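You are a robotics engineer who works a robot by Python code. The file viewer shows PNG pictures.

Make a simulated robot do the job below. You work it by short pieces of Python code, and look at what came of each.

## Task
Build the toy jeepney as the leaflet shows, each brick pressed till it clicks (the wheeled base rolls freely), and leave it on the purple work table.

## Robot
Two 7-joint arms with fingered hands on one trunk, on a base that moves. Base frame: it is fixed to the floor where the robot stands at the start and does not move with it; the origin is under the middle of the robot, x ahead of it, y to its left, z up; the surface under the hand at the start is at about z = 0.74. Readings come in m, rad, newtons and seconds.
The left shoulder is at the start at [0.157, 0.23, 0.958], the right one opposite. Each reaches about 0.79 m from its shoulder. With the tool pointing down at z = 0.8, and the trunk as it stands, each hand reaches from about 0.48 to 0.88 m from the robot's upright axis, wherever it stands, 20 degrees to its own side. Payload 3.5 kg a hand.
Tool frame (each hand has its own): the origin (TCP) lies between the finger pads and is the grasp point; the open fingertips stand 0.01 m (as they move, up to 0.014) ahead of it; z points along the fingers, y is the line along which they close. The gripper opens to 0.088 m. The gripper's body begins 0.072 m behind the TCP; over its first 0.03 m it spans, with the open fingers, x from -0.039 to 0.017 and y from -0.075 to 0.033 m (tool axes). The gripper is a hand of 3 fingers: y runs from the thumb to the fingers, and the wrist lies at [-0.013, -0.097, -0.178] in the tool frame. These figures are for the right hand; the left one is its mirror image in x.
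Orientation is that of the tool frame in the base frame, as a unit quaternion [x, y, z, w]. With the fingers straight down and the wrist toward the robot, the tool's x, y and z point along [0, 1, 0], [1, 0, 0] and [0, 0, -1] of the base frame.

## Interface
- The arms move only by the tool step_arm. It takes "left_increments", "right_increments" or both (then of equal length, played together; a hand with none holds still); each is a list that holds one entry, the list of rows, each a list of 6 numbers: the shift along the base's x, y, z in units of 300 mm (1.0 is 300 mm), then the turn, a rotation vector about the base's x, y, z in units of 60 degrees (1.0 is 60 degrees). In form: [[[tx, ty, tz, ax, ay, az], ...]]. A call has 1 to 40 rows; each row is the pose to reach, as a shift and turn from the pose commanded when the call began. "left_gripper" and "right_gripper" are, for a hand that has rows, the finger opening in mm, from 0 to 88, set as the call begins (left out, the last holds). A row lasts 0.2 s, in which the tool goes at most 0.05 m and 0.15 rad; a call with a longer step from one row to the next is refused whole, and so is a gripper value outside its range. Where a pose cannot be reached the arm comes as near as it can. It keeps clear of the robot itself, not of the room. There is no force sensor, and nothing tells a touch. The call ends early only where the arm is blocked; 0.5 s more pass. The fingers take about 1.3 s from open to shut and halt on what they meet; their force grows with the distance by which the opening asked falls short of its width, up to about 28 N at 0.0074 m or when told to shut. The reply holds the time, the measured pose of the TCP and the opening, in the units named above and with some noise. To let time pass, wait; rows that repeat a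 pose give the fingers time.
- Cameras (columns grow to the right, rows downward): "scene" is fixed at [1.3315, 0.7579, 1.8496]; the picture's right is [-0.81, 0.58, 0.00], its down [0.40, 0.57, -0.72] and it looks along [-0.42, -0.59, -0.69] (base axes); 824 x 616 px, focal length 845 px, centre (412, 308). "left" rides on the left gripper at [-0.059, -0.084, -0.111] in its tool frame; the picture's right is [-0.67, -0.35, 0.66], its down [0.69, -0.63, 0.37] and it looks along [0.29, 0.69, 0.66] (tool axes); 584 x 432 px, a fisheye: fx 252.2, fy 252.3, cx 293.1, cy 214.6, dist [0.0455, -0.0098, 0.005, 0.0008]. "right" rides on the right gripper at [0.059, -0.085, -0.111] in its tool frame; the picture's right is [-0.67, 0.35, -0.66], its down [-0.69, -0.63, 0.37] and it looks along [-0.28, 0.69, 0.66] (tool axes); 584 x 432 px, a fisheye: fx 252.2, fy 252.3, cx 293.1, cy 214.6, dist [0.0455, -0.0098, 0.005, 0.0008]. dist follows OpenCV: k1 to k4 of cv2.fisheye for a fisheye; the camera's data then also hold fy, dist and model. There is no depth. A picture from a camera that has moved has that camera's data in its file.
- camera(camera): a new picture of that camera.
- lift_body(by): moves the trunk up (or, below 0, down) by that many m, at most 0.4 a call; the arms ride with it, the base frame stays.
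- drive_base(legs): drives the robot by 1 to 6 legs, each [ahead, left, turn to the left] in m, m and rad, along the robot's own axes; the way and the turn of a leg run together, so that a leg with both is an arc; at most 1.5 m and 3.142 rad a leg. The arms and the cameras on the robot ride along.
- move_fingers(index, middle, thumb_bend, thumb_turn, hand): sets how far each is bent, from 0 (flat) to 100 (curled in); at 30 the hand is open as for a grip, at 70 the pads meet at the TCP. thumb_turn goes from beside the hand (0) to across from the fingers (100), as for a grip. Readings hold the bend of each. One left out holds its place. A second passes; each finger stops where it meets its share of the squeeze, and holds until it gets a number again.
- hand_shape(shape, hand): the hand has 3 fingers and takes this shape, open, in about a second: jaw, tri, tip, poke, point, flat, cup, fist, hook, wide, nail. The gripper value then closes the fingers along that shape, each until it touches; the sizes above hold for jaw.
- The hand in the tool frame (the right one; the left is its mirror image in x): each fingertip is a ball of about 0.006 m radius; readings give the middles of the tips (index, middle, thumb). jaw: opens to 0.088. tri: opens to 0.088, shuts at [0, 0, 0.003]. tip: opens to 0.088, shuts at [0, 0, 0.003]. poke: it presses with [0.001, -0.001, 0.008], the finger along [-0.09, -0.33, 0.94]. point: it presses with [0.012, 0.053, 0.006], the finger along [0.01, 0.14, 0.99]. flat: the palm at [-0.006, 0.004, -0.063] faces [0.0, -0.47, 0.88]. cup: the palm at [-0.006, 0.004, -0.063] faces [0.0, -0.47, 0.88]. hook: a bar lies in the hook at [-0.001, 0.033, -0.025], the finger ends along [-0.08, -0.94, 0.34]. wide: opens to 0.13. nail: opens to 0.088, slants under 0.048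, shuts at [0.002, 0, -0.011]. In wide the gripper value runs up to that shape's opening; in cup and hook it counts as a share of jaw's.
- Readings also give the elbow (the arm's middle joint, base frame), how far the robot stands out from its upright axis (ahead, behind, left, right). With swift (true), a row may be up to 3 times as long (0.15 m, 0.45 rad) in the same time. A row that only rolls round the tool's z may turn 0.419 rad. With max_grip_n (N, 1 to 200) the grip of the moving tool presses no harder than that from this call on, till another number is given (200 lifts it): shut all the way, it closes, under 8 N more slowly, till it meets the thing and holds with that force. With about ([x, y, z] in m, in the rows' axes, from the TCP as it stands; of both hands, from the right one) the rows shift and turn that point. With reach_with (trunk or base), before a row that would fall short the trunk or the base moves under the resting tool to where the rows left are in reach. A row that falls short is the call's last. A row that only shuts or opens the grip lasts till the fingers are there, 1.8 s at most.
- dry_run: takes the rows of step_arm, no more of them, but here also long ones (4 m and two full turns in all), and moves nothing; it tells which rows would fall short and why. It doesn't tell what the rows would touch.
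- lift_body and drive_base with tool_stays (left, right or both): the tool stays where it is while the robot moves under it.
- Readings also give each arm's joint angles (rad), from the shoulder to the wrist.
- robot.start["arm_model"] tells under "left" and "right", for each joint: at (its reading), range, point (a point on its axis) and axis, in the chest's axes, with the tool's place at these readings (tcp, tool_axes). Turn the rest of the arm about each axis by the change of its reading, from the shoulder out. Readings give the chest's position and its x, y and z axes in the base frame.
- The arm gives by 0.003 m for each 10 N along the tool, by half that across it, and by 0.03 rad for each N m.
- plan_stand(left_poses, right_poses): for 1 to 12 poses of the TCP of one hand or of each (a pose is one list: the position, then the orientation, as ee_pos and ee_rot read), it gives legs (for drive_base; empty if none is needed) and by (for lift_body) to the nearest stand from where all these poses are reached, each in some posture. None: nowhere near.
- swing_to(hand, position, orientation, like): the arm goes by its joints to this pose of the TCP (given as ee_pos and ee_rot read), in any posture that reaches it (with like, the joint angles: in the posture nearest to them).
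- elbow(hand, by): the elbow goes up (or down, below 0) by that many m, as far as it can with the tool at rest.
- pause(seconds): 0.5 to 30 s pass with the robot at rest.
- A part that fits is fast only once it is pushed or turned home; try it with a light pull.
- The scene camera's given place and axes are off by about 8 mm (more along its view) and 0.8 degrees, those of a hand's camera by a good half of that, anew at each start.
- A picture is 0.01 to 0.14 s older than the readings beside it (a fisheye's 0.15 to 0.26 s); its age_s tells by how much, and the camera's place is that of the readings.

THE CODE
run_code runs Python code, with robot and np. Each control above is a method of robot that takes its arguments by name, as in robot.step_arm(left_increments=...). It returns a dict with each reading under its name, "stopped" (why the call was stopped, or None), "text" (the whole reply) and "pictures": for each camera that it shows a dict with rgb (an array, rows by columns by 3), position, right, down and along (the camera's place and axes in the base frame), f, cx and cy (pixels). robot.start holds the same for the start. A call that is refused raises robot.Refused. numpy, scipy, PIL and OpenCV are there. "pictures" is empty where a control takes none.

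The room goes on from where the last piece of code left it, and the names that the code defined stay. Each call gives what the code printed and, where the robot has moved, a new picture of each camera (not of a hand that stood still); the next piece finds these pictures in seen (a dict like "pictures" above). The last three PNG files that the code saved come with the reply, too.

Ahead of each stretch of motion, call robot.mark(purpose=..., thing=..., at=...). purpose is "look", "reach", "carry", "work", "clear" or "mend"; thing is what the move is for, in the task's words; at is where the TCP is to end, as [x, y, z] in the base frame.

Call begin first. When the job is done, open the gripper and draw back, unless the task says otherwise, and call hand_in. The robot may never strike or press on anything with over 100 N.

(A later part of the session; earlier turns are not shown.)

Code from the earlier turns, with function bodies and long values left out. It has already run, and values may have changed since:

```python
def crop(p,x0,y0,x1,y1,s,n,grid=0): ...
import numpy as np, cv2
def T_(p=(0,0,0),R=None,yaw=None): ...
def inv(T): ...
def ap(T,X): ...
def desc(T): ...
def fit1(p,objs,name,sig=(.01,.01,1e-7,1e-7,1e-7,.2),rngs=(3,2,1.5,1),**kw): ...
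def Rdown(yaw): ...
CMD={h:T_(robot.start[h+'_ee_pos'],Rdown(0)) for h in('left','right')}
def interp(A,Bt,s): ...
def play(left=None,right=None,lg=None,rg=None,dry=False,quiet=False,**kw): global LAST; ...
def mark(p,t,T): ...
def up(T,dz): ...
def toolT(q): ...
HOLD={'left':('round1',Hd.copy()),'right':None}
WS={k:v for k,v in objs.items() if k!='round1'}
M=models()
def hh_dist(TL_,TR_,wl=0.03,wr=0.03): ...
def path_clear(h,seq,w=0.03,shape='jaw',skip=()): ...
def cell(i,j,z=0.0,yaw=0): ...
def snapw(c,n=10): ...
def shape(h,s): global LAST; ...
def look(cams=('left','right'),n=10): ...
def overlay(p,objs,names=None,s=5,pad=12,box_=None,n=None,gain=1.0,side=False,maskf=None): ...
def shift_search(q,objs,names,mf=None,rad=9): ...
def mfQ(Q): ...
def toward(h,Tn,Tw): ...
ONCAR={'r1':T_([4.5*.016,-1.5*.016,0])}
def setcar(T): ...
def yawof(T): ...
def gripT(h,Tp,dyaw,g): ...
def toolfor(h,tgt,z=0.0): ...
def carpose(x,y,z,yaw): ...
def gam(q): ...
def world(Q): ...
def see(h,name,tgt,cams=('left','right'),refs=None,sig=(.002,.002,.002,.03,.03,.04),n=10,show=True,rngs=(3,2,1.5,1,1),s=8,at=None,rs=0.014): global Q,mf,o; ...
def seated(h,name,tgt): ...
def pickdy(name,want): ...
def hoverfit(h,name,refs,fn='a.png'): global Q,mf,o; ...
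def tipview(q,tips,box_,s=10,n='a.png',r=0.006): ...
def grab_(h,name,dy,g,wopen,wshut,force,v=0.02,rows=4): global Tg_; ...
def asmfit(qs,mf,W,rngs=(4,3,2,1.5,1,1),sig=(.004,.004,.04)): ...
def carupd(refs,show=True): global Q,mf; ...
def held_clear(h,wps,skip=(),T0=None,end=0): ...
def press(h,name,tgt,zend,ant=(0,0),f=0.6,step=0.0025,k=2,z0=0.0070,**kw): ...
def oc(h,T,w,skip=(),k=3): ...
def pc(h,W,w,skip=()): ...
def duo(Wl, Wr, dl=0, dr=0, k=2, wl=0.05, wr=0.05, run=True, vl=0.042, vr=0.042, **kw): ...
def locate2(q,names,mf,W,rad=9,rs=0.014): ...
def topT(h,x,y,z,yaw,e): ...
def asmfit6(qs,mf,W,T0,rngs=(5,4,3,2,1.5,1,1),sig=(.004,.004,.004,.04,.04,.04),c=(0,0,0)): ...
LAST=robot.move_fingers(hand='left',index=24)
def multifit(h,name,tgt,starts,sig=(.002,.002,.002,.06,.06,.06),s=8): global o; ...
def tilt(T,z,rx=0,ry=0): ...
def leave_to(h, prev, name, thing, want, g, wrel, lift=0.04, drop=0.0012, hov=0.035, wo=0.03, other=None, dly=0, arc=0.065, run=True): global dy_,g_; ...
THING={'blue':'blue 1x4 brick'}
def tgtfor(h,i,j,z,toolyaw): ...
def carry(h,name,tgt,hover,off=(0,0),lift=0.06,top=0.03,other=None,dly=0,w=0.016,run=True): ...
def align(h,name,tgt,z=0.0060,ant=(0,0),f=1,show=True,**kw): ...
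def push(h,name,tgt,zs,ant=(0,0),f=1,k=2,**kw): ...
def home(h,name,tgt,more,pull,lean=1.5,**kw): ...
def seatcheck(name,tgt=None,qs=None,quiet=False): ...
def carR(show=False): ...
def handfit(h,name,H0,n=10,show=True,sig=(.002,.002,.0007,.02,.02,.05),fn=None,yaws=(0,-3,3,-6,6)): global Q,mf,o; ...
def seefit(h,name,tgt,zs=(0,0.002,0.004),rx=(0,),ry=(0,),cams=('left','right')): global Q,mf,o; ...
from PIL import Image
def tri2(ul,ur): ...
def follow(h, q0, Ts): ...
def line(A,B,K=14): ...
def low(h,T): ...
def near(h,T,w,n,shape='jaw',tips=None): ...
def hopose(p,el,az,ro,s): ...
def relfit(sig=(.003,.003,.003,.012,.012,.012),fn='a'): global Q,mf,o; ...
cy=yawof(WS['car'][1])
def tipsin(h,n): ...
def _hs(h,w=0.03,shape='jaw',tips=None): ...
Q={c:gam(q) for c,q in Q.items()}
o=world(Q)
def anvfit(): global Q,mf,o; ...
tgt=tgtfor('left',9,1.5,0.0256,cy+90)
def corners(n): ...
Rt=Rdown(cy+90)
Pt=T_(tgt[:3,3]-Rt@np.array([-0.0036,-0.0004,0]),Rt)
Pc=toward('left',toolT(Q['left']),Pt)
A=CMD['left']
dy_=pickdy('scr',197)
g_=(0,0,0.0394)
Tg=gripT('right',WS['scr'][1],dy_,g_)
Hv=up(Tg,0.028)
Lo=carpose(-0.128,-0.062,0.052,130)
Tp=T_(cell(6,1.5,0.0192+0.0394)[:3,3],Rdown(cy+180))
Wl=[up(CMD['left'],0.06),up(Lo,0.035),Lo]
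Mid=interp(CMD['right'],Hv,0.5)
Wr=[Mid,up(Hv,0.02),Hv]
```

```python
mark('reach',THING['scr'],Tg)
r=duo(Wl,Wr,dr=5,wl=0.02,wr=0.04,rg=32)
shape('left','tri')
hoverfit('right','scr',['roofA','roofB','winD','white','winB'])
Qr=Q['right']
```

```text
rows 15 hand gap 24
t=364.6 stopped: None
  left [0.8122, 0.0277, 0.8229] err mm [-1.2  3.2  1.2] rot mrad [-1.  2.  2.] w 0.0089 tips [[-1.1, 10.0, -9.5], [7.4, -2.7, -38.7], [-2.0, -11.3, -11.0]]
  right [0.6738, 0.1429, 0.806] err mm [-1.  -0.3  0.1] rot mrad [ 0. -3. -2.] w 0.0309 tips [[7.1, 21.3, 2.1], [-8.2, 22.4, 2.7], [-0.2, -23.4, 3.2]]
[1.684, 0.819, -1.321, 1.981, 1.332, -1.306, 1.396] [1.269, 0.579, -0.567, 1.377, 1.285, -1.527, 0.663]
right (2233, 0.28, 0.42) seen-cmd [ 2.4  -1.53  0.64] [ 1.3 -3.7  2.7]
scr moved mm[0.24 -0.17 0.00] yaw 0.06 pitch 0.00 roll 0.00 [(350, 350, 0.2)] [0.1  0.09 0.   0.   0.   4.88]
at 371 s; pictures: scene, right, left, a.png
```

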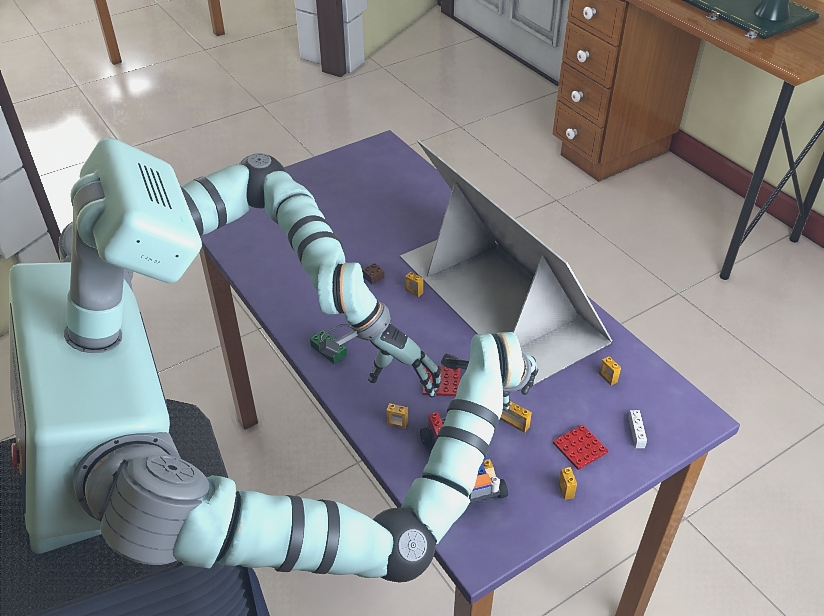

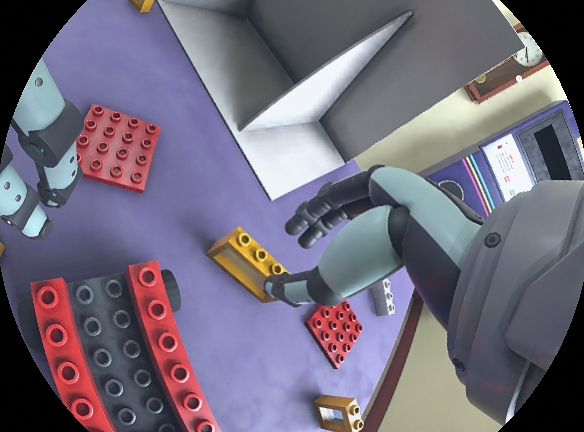

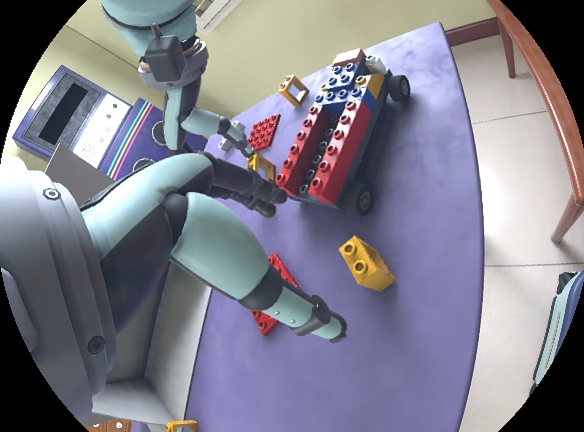

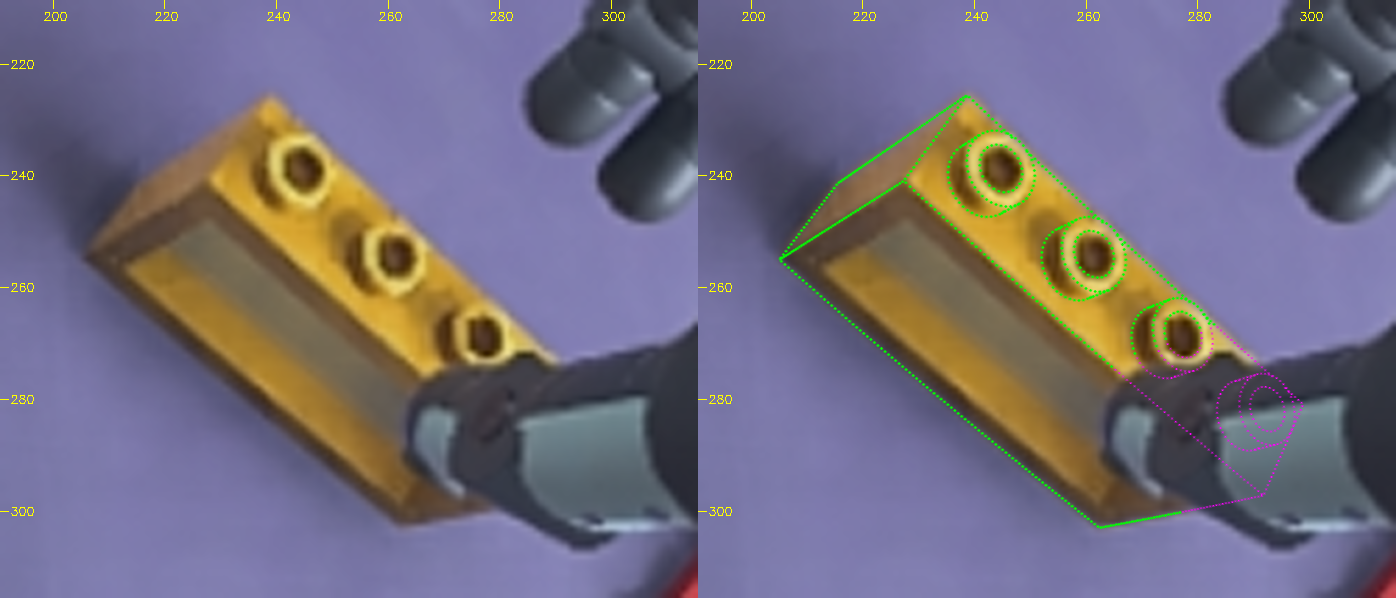

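```python
r=grab_('right','scr',dy_,(0,0,0.0390),None,6,18,v=0.014)
print((ap(inv(HOLD['right'][1]),np.array(LAST['right_fingertips']))*1000).round(1))
import shutil; shutil.copy('c.png','a.png')
carupd({'left':['winA','winC','roofB','roofA','white']})
```

```text
t=376.1 stopped: None
  right [0.673, 0.145, 0.7769] err mm [0.7 0.5 0. ] rot mrad [ 0. -3. -3.] w 0.0115 tips [[7.5, 11.2, 3.2], [-7.5, 11.8, 2.6], [0.6, -11.4, 1.8]]
right scr in hand mm[-0.87 2.62 38.32] yaw 0.92 pitch -0.87 roll -179.16 0.54 [(354, 356, 0.19)] [0.2  0.28 0.42 5.38 4.77 5.62]
[[ 8.  -7.9 35.4]
 [-7.  -8.8 35.8]
 [ 0.7 14.6 36.3]]
left (1048, 0.37, 0.36) seen-cmd [-0.49  1.05  0.05]
car moved mm[2.21 2.10 0.00] yaw -0.18 pitch 0.00 roll 0.00 [0.07 0.07 1.41]
mm[795.08 168.46 769.66] yaw 70.85 pitch 0.00 roll 0.00
at 387 s; pictures: scene, right, a.png, c.png
```

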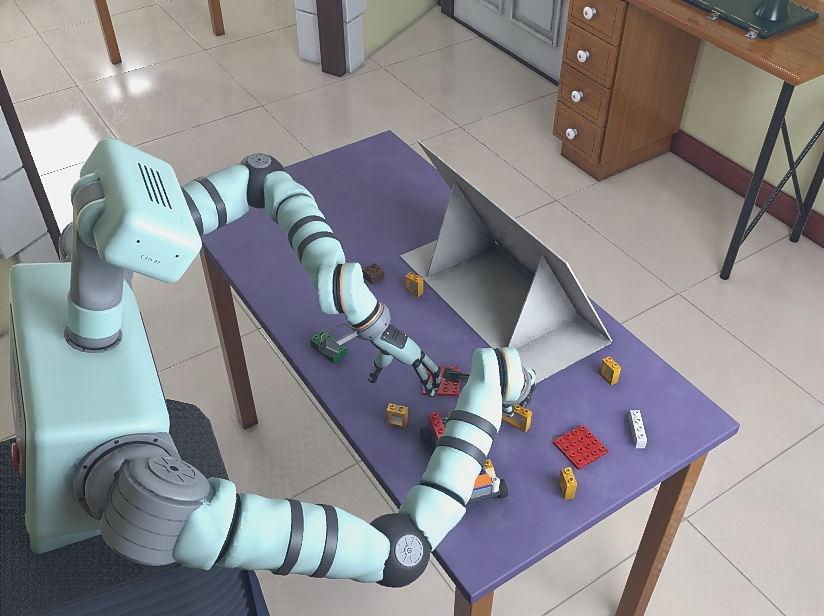

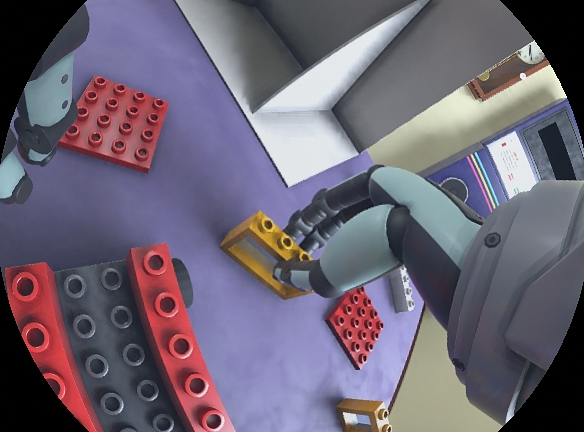

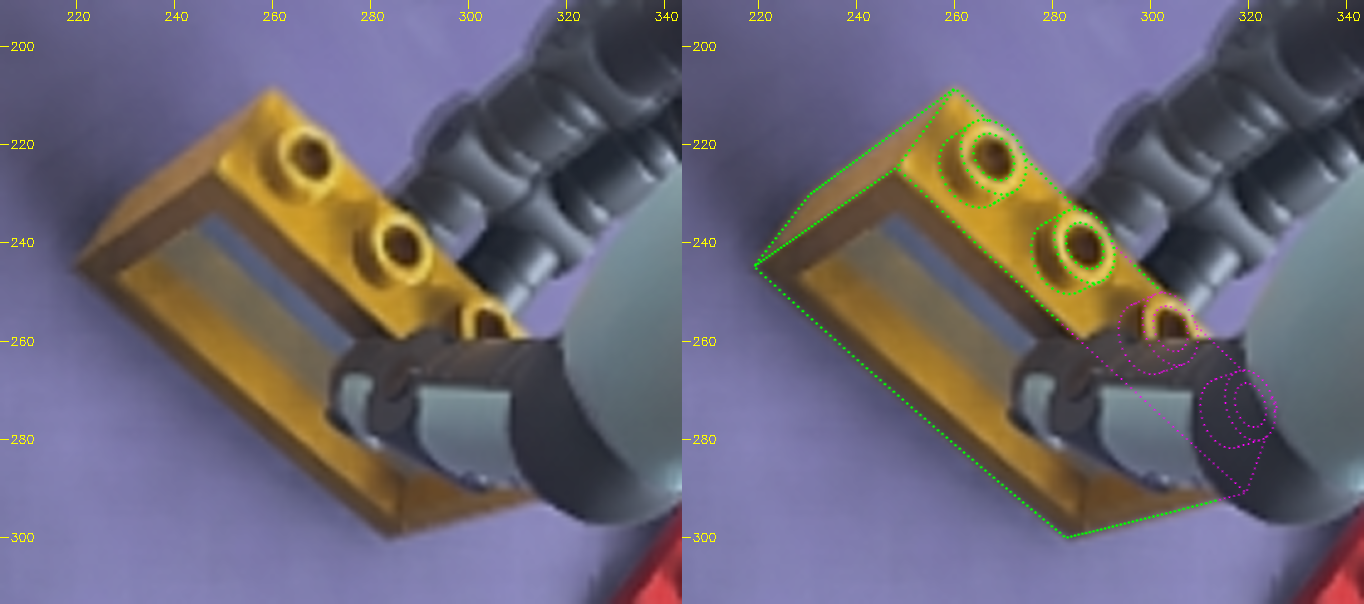

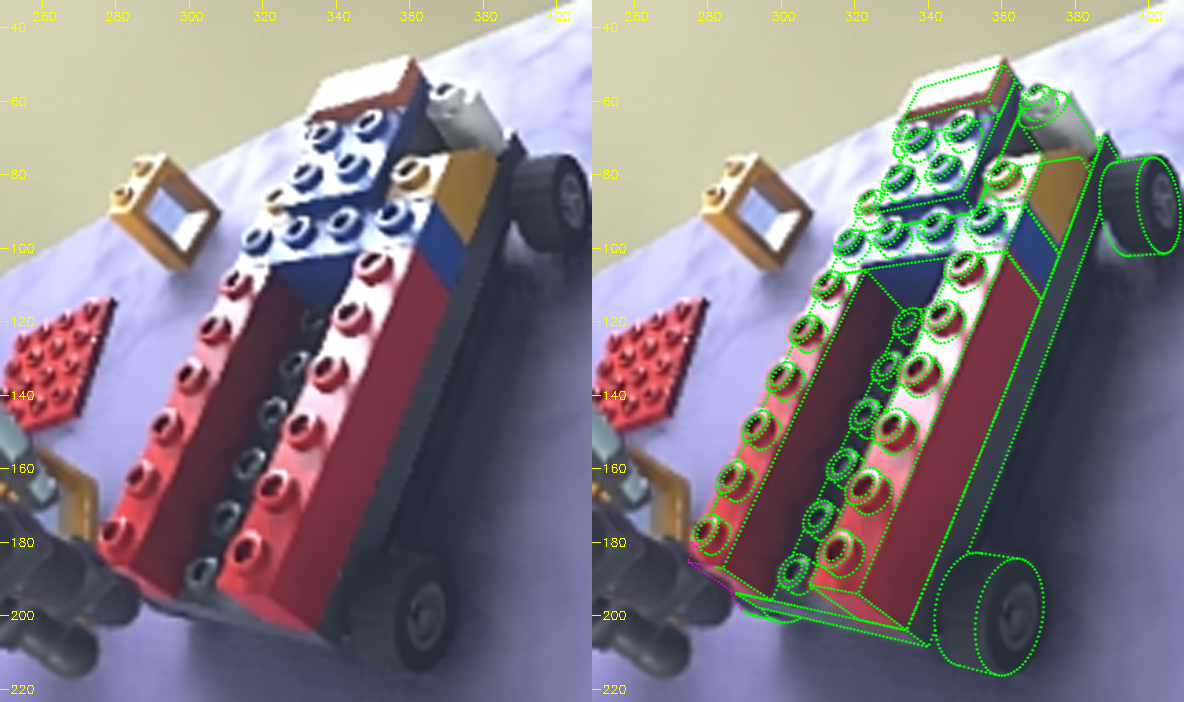

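```python
Q,mf=look(('left',),4); Q={c:gam(q) for c,q in Q.items()}; W_=world(Q)
Q['left']=locate2(Q['left'],['car']+[n for n in ONCAR if n!='tile'],mf,W_); mf=mfQ(Q); print(Q['left']['fit'])
res=[]
for z in(0,0.001,0.002,0.003,0.004):
    oo=world(Q); oo['tile']=('tile',up(WS['tile'][1],z)); b,st=fit1([Q['left']],oo,'tile',sig=(.0001,.0001,.001,.03,.03,.002),rngs=(1.5,1,1),maskf=mf); sc=shift_search(Q['left'],oo,['tile'],mf,0)[3]
    print(round(sc,2),desc(inv(WS['tile'][1])@oo['tile'][1]),st)
o=world(Q); overlay(Q['left'],o,['tile','bplate'],s=12,box_=np.array([320,38,385,95]),n='a.png',maskf=mf,side=True)
QS=gam(snapw('scene',3)); crop(QS,460,445,520,510,12,'b.png')
```

```text
(2501, 0.35, 0.39)
0.48 mm[0.00 0.00 0.33] yaw 0.00 pitch 0.60 roll 0.70 [(78, 81, 0.23)]
0.48 mm[0.00 -0.00 0.41] yaw 0.01 pitch 0.64 roll 0.79 [(78, 81, 0.24)]
0.47 mm[0.01 -0.01 0.51] yaw 0.01 pitch 0.67 roll 0.80 [(78, 81, 0.28)]
0.31 mm[0.01 -0.00 1.81] yaw -0.00 pitch -0.13 roll -0.71 [(77, 90, 0.47)]
0.14 mm[0.00 -0.01 2.71] yaw 0.00 pitch 0.08 roll 0.56 [(69, 90, 0.5)]
at 394 s; pictures: a.png, b.png
```

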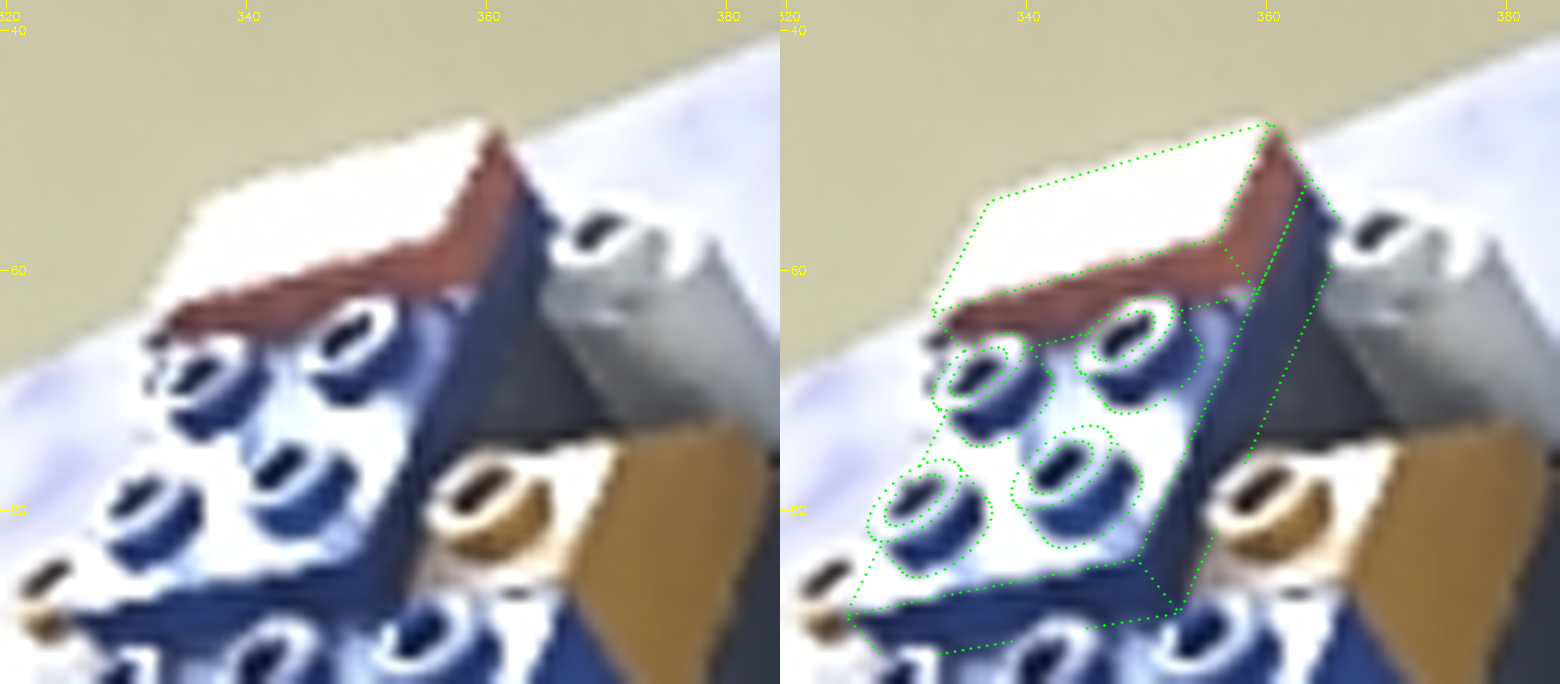

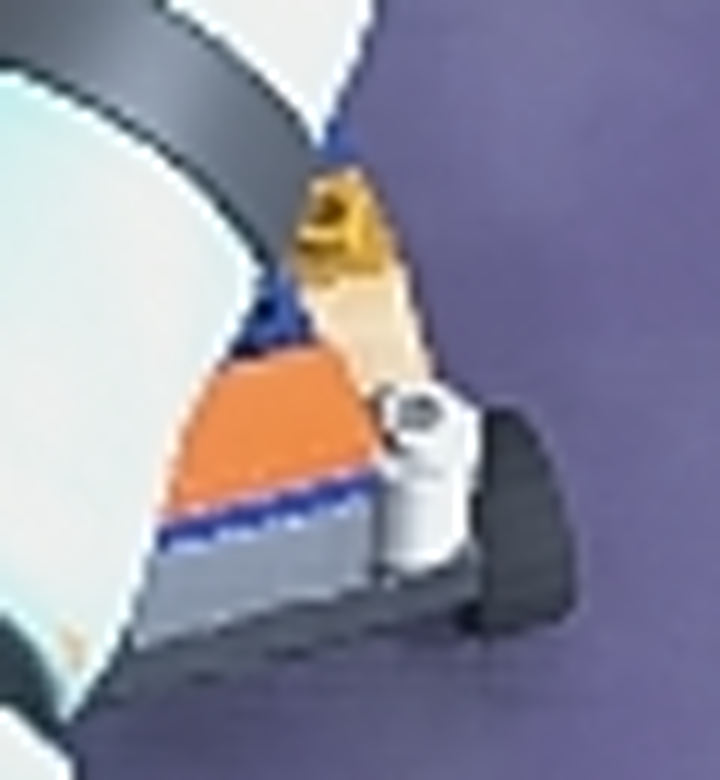

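```python
print(((toolT(Q['left'])[:3,3]-CMD['left'][:3,3])*1000).round(2))
cy=yawof(WS['car'][1]); tgt=tgtfor('right',6,1.5,0.0192,cy+180); print(desc(tgt),desc(toolfor('right',tgt)))
r=carry('right','scr',tgt,0.012,off=(-0.004,0),lift=0.065,top=0.02)
if r: see('right','scr',tgt,n=6)
```

```text
[-2.35  3.34 -1.07]
mm[802.95 191.14 788.86] yaw -19.15 pitch 0.00 roll 0.00 mm[804.24 194.07 827.14] yaw -18.22 pitch -0.85 roll 179.14
held [('bplate', 4.5), ('blue', 7.4), ('red1', 7.4), ('red2', 7.4)] hand [('bplate', 31), ('grey', 37), ('blue', 38), ('car', 44)]
hand gap 35
every row is in reach
t=399.7 stopped: None
  right [0.802, 0.191, 0.8384] err mm [-0.9  0.7 -0.7] rot mrad [-2. -5.  3.] w 0.0113 tips [[7.7, 9.9, 2.9], [-7.7, 9.6, 3.4], [0.7, -11.7, 1.7]]
[1.105, 0.827, -0.372, 1.58, 2.168, -1.894, -0.133]
left (2088, 0.31, 0.37) seen-cmd [-2.16  4.13 -0.18] [-6.7  0.3  6.8]
right (2515, 0.32, 0.42) seen-cmd [ 2.2   3.7  -0.72] [ 3.3 -1.2  0.1]
prior mm[0.86 0.35 11.27] yaw 0.01 pitch -0.00 roll 0.20
fit   mm[1.15 1.62 11.94] yaw 2.82 pitch -0.30 roll -0.19 [(243, 248, 0.53), (358, 359, 0.22)] [0.14 0.14 0.13 4.68 4.02 3.92]
in hand mm[-0.55 1.36 37.65] yaw -1.90 pitch -0.53 roll -179.50
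at 406 s; pictures: scene, right, a.png, b.png
```

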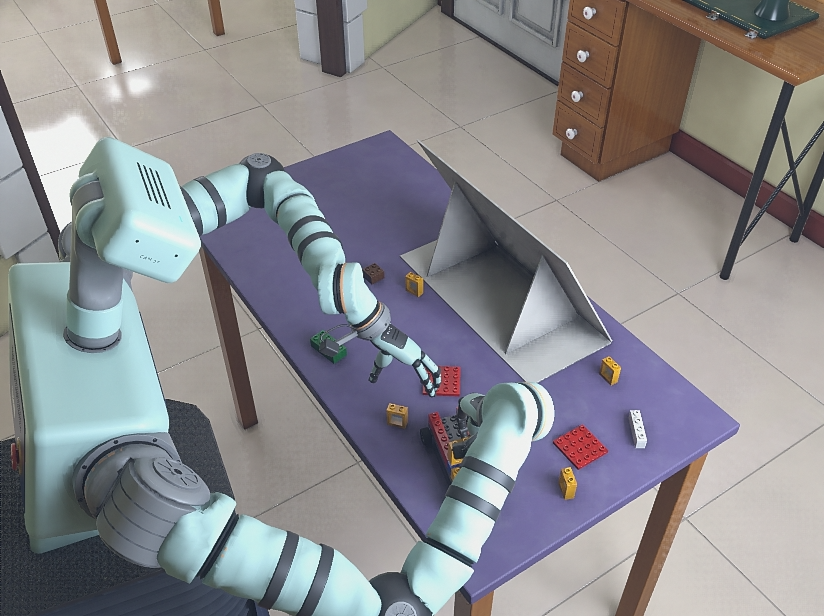

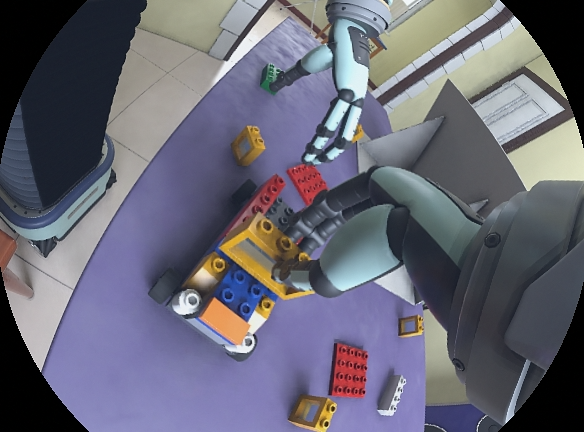

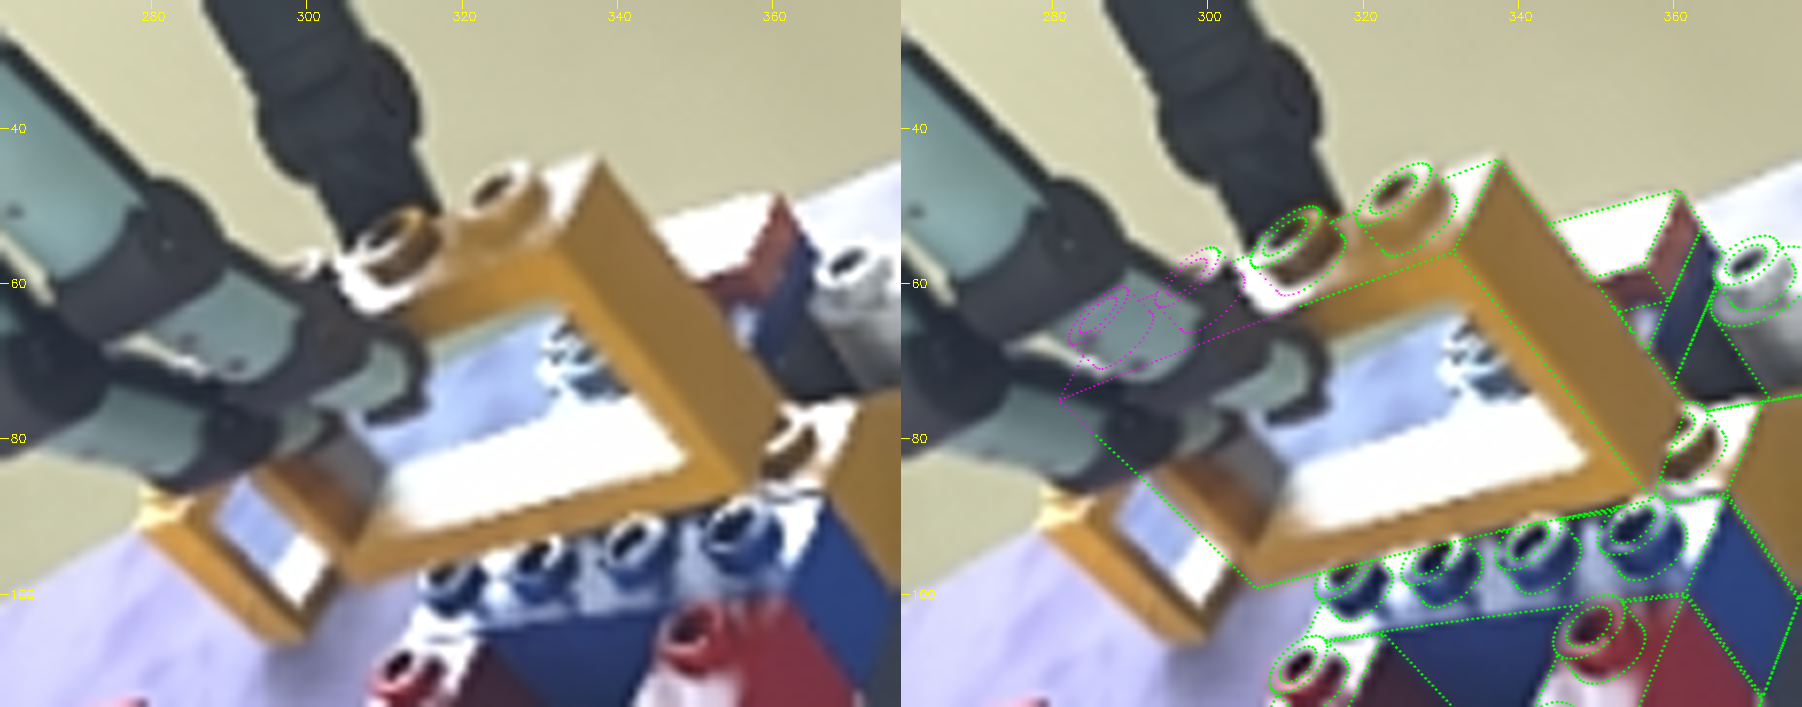

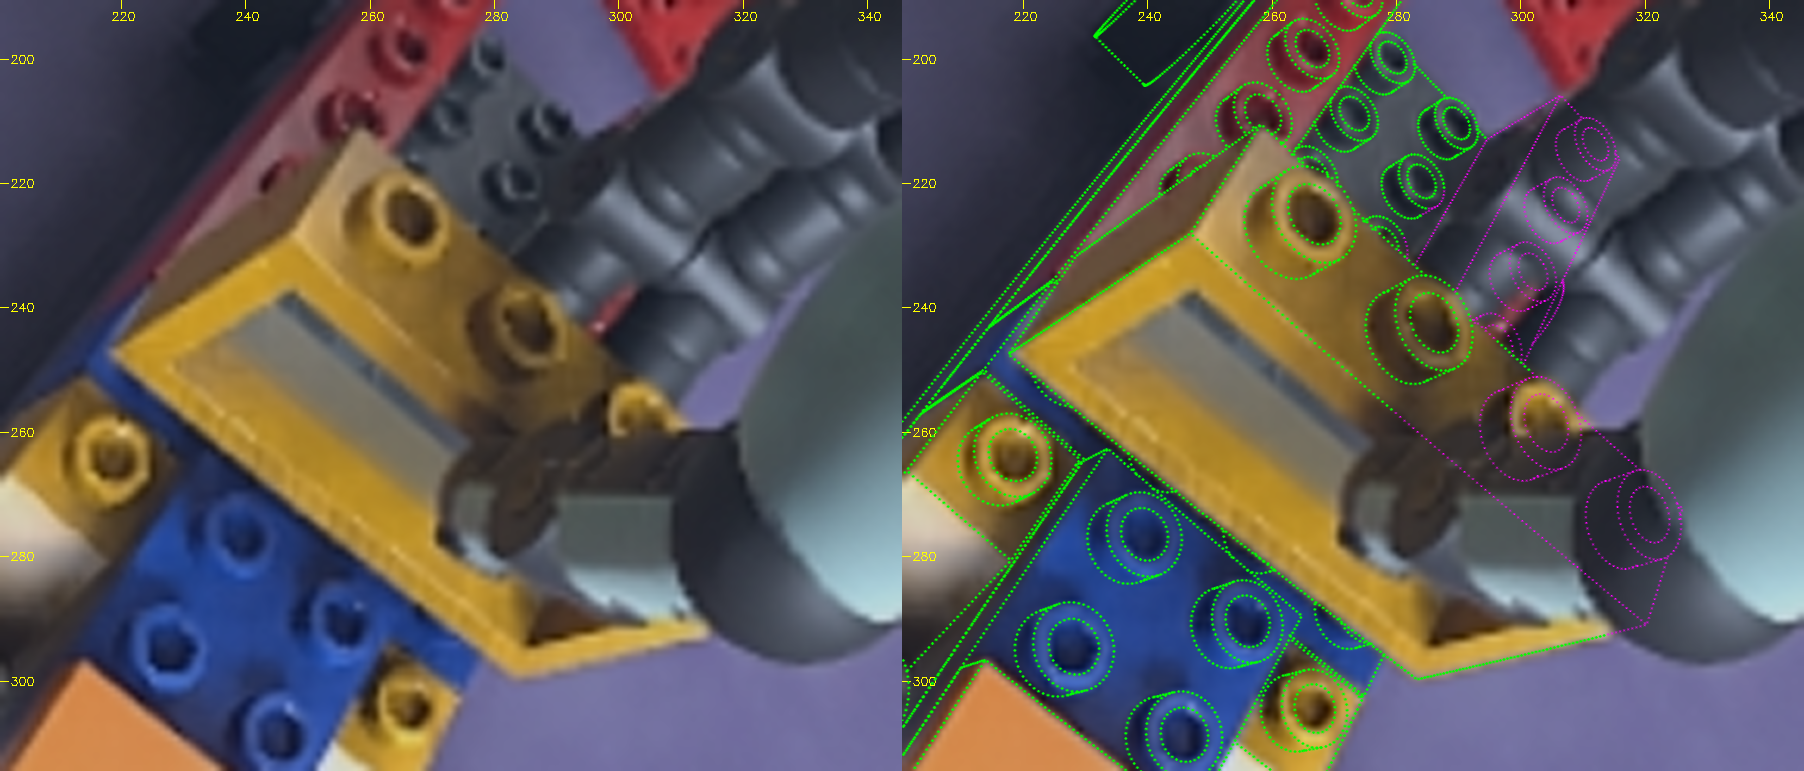

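```python
import time, cv2
a1={c:robot.camera(camera=c)['pictures'][c] for c in('left','right','scene')}
time.sleep(3)
a2={c:robot.camera(camera=c)['pictures'][c] for c in('left','right','scene')}
def g_(p): return cv2.cvtColor(np.ascontiguousarray(p['rgb']),cv2.COLOR_RGB2GRAY).astype(np.float32)
def shf(c,x0,y0,x1,y1,A=None,B=None):
    a=g_(a1[c])[y0:y1,x0:x1]; b=g_(a2[c])[y0:y1,x0:x1]; w=np.eye(2,3,dtype=np.float32)
    cv2.findTransformECC(a,b,w,cv2.MOTION_TRANSLATION,(3,50,1e-5),None,3); return w[:,2].round(2)
print('car in left',shf('left',290,120,370,210),'winA in left',shf('left',330,230,400,295),'car in right',shf('right',150,275,262,360),'roofB in right',shf('right',325,335,375,405),'scr in right',shf('right',225,210,285,262))
for c,fn in zip(('left','right','scene'),'abc'):
    d=cv2.GaussianBlur(g_(a1[c])/g_(a1[c]).mean()-g_(a2[c])/g_(a2[c]).mean(),(0,0),1.2)*120; Image.fromarray(np.clip(128+8*d,0,255).astype(np.uint8)).save(fn+'.png')
```

```text
car in left [-0.01  0.03] winA in left [ 0.01 -0.02] car in right [ 0.01 -0.01] roofB in right [-0.01  0.  ] scr in right [0.2  0.22]
at 412 s; pictures: a.png, b.png, c.png
```

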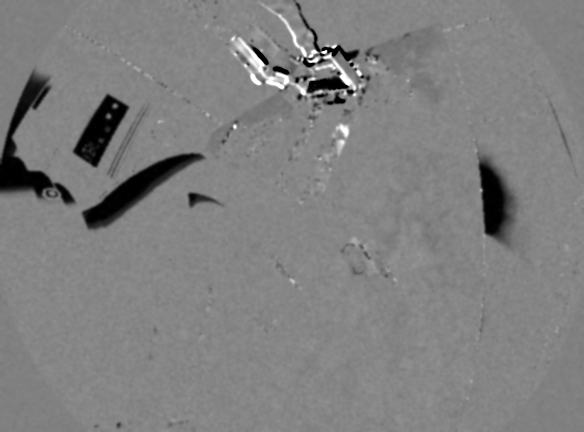

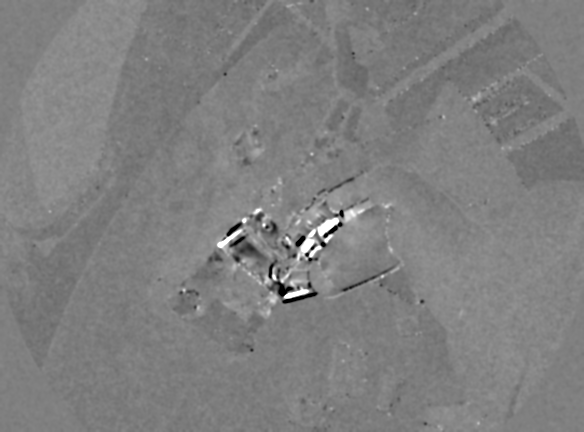

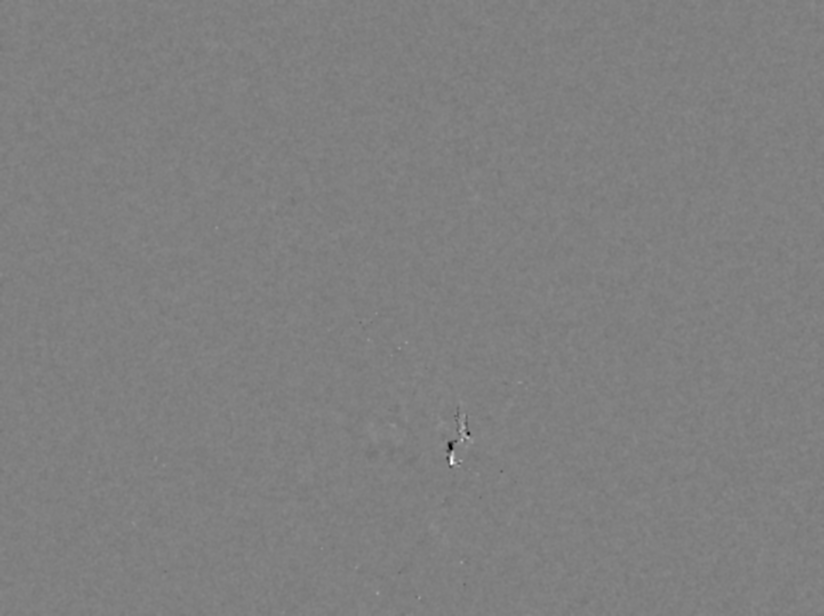

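```python
see('right','scr',tgt,n=2,show=False,sig=(.002,.002,.002,.04,.04,.06))
P=inv(tgt)@o['scr'][1]
if abs(yawof(P))<8 and np.abs(P[:2,3]).max()<0.005:
    align('right','scr',tgt,z=0.0082,ant=(0,-0.0004),f=1,n=2); print(LAST['right_fingertips'],LAST['right_bend'])
```

```text
left (2127, 0.31, 0.37) seen-cmd [-2.19  4.12 -0.24] [-6.3  0.6  6.6]
right (2520, 0.32, 0.42) seen-cmd [ 2.23  3.69 -0.7 ] [ 3.7 -0.6 -0.2]
prior mm[1.16 1.63 11.96] yaw 2.81 pitch -0.26 roll -0.17
fit   mm[0.61 1.99 11.94] yaw 2.28 pitch 0.89 roll 0.47 [(252, 253, 0.29), (356, 360, 0.22)] [0.13 0.13 0.12 4.62 3.93 3.75]
in hand mm[-1.10 0.99 37.65] yaw -1.38 pitch -1.69 roll -178.87
left (2083, 0.31, 0.36) seen-cmd [-2.16  4.08 -0.24] [-6.1  0.9  6.4]
right (2651, 0.33, 0.43) seen-cmd [ 1.56  3.76 -0.73] [ 4.5  4.9 -1.4]
prior mm[-0.87 -0.59 8.17] yaw -0.07 pitch 0.32 roll -0.06
fit   mm[-0.43 -0.51 8.03] yaw -0.58 pitch -0.28 roll 0.10 [(260, 266, 0.24), (358, 364, 0.22)] [0.13 0.13 0.12 4.49 3.89 3.66]
in hand mm[-0.67 0.90 37.79] yaw -0.86 pitch -1.10 roll -178.72
[[0.0072, 0.0118, 0.0026], [-0.0063, 0.0104, 0.003], [0.0003, -0.012, 0.0014]] [66.0, 66.0, 65.0, 100.0]
at 421 s; pictures: scene, right, a.png, b.png
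```

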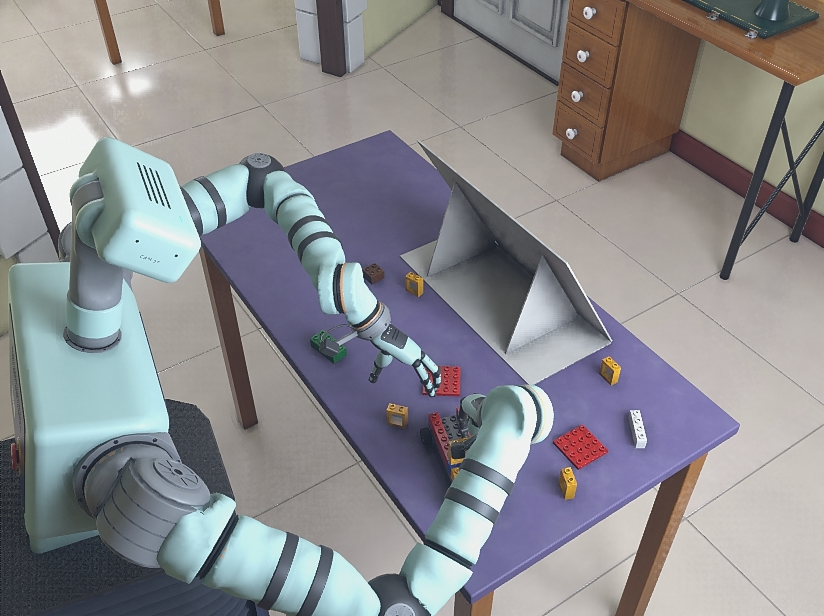

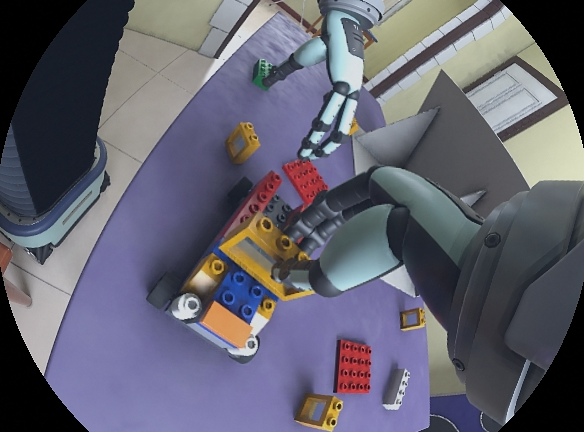

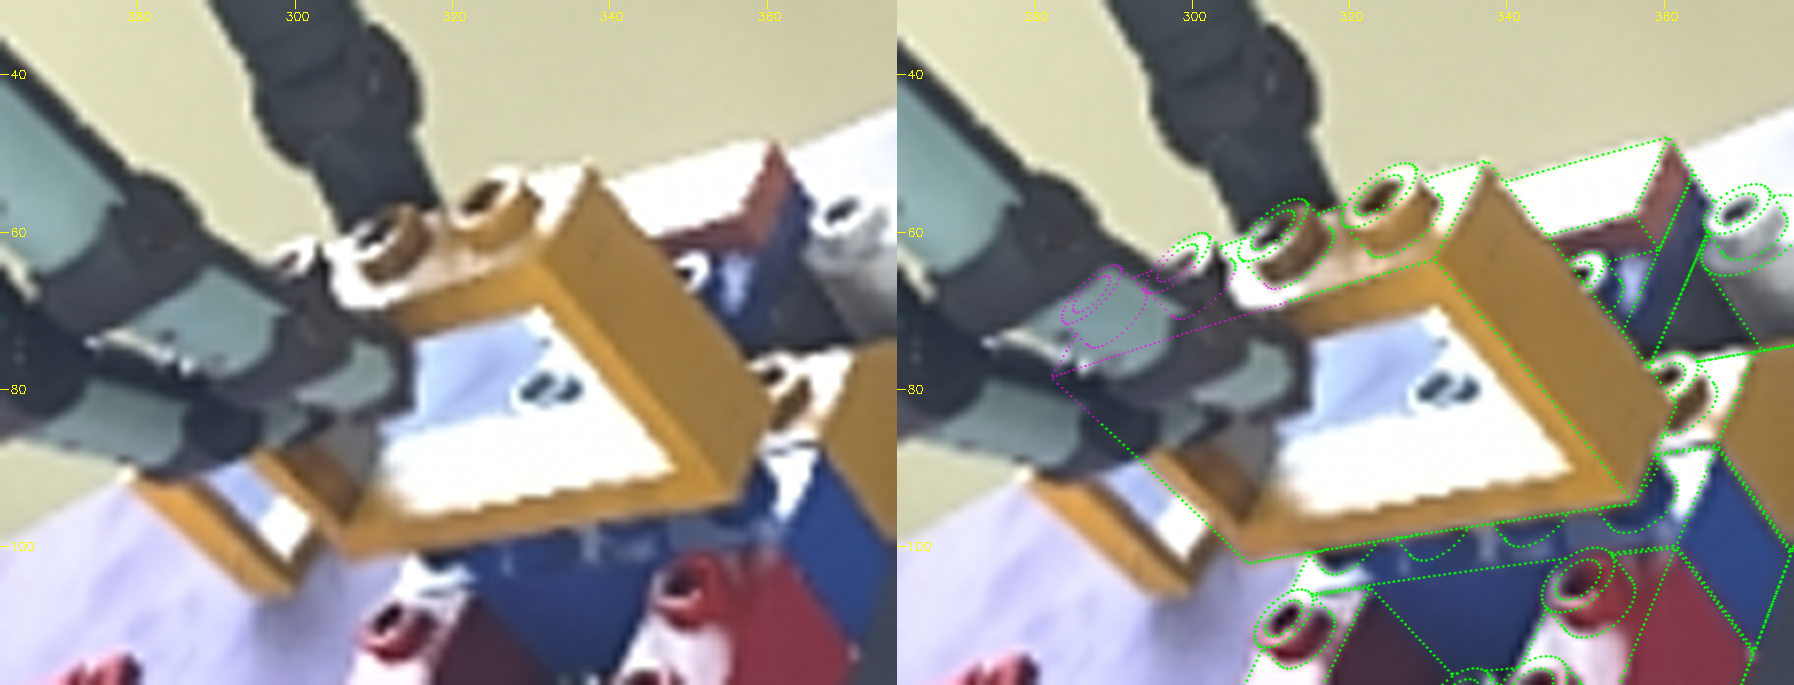

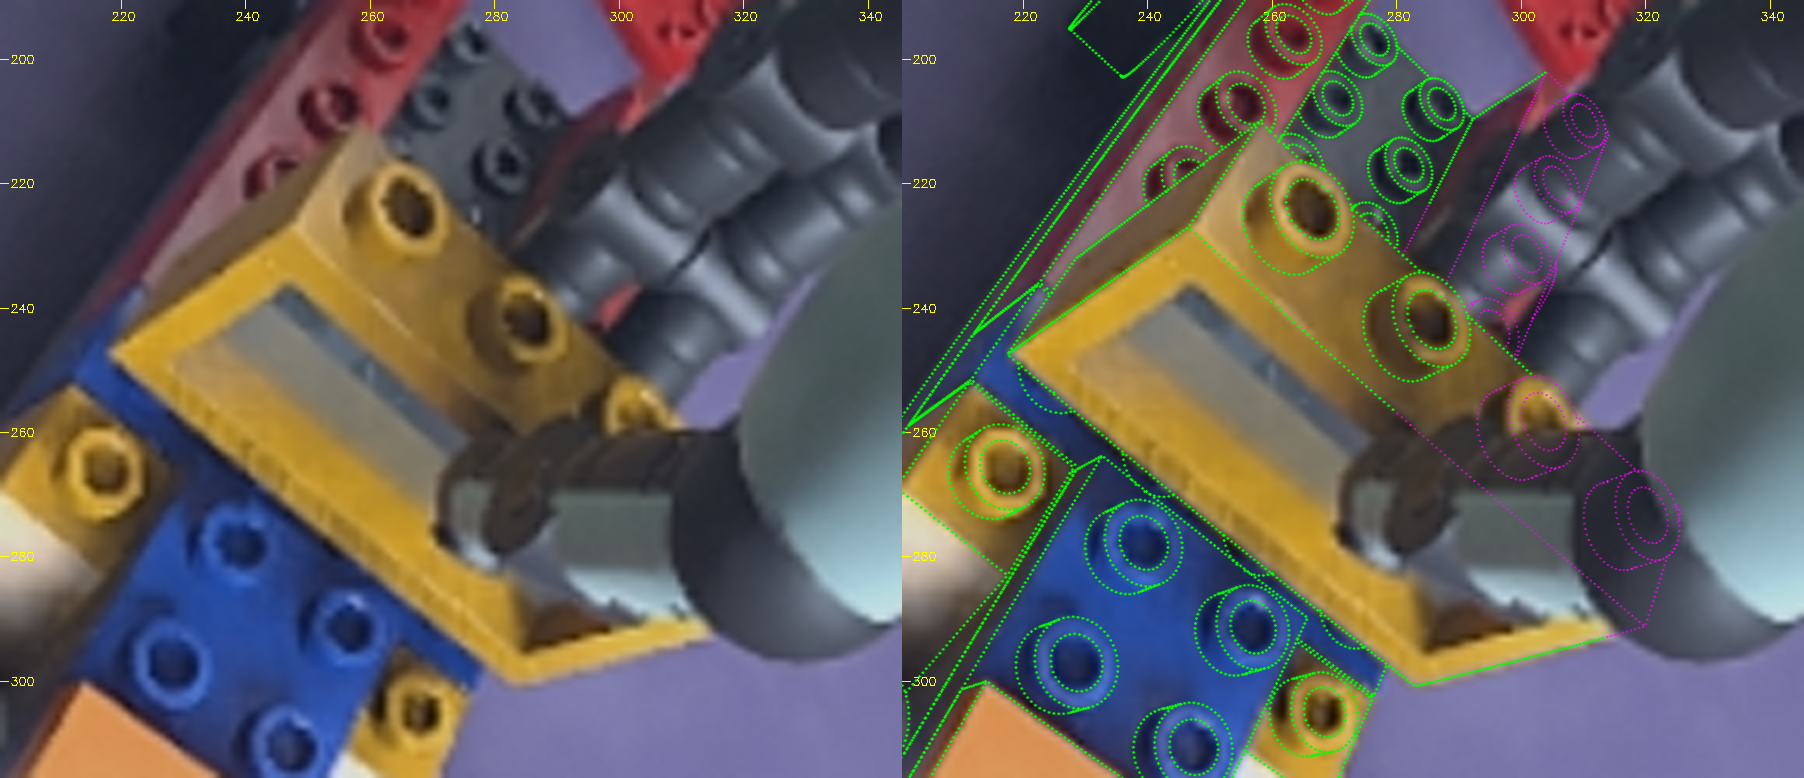

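```python
see('right','scr',tgt,n=1,show=False)
mark('work',THING['scr'],toolfor('right',tgt))
r=push('right','scr',tgt,[0.0072,0.0058,0.0046,0.003,0.001,-0.0012],ant=(0,-0.0001),f=0.8,k=1)
see('right','scr',tgt,n=2,at=up(tgt,0.0028)); print(corners('scr'))
```

```text
left (2092, 0.32, 0.36) seen-cmd [-2.25  4.08 -0.34] [-5.4  0.8  5.9]
right (2639, 0.32, 0.43) seen-cmd [ 1.55  3.77 -0.76] [ 4.2  4.8 -1.4]
prior mm[-0.44 -0.52 8.01] yaw -0.58 pitch -0.29 roll 0.08
fit   mm[-0.42 -0.51 8.00] yaw -0.58 pitch -0.37 roll 0.11 [(261, 266, 0.24), (359, 364, 0.21)] [0.13 0.13 0.12 4.49 3.86 3.65]
in hand mm[-0.65 0.89 37.80] yaw -0.86 pitch -1.02 roll -178.69
t=425.3 stopped: None
  right [0.8028, 0.1895, 0.8288] err mm [0.9 0.6 2.6] rot mrad [-0. -5.  0.] w 0.0104 tips [[7.7, 10.0, 2.2], [-7.5, 11.4, 3.9], [0.3, -12.0, 1.4]]
left (2053, 0.28, 0.38) seen-cmd [-2.04  3.85 -0.38] [-5.1  0.5  5.9]
right (2646, 0.3, 0.45) seen-cmd [2.1  3.05 2.45] [ 3.6  2.2 -2.8]
prior mm[0.00 0.00 2.80] yaw 0.00 pitch 0.00 roll 0.00
fit   mm[0.25 -0.05 3.17] yaw 0.14 pitch 0.65 roll 0.89 [(248, 254, 0.22), (330, 331, 0.23)] [0.13 0.15 0.12 5.04 3.79 3.81]
in hand mm[-1.25 0.38 36.61] yaw -1.10 pitch -1.90 roll -177.84
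[[-31.5  -7.9   3.4]
 [-31.6   7.7   3.7]
 [ 32.1  -7.8   2.7]
 [ 32.    7.8   2.9]]
at 428 s; pictures: scene, right, a.png, b.png
```

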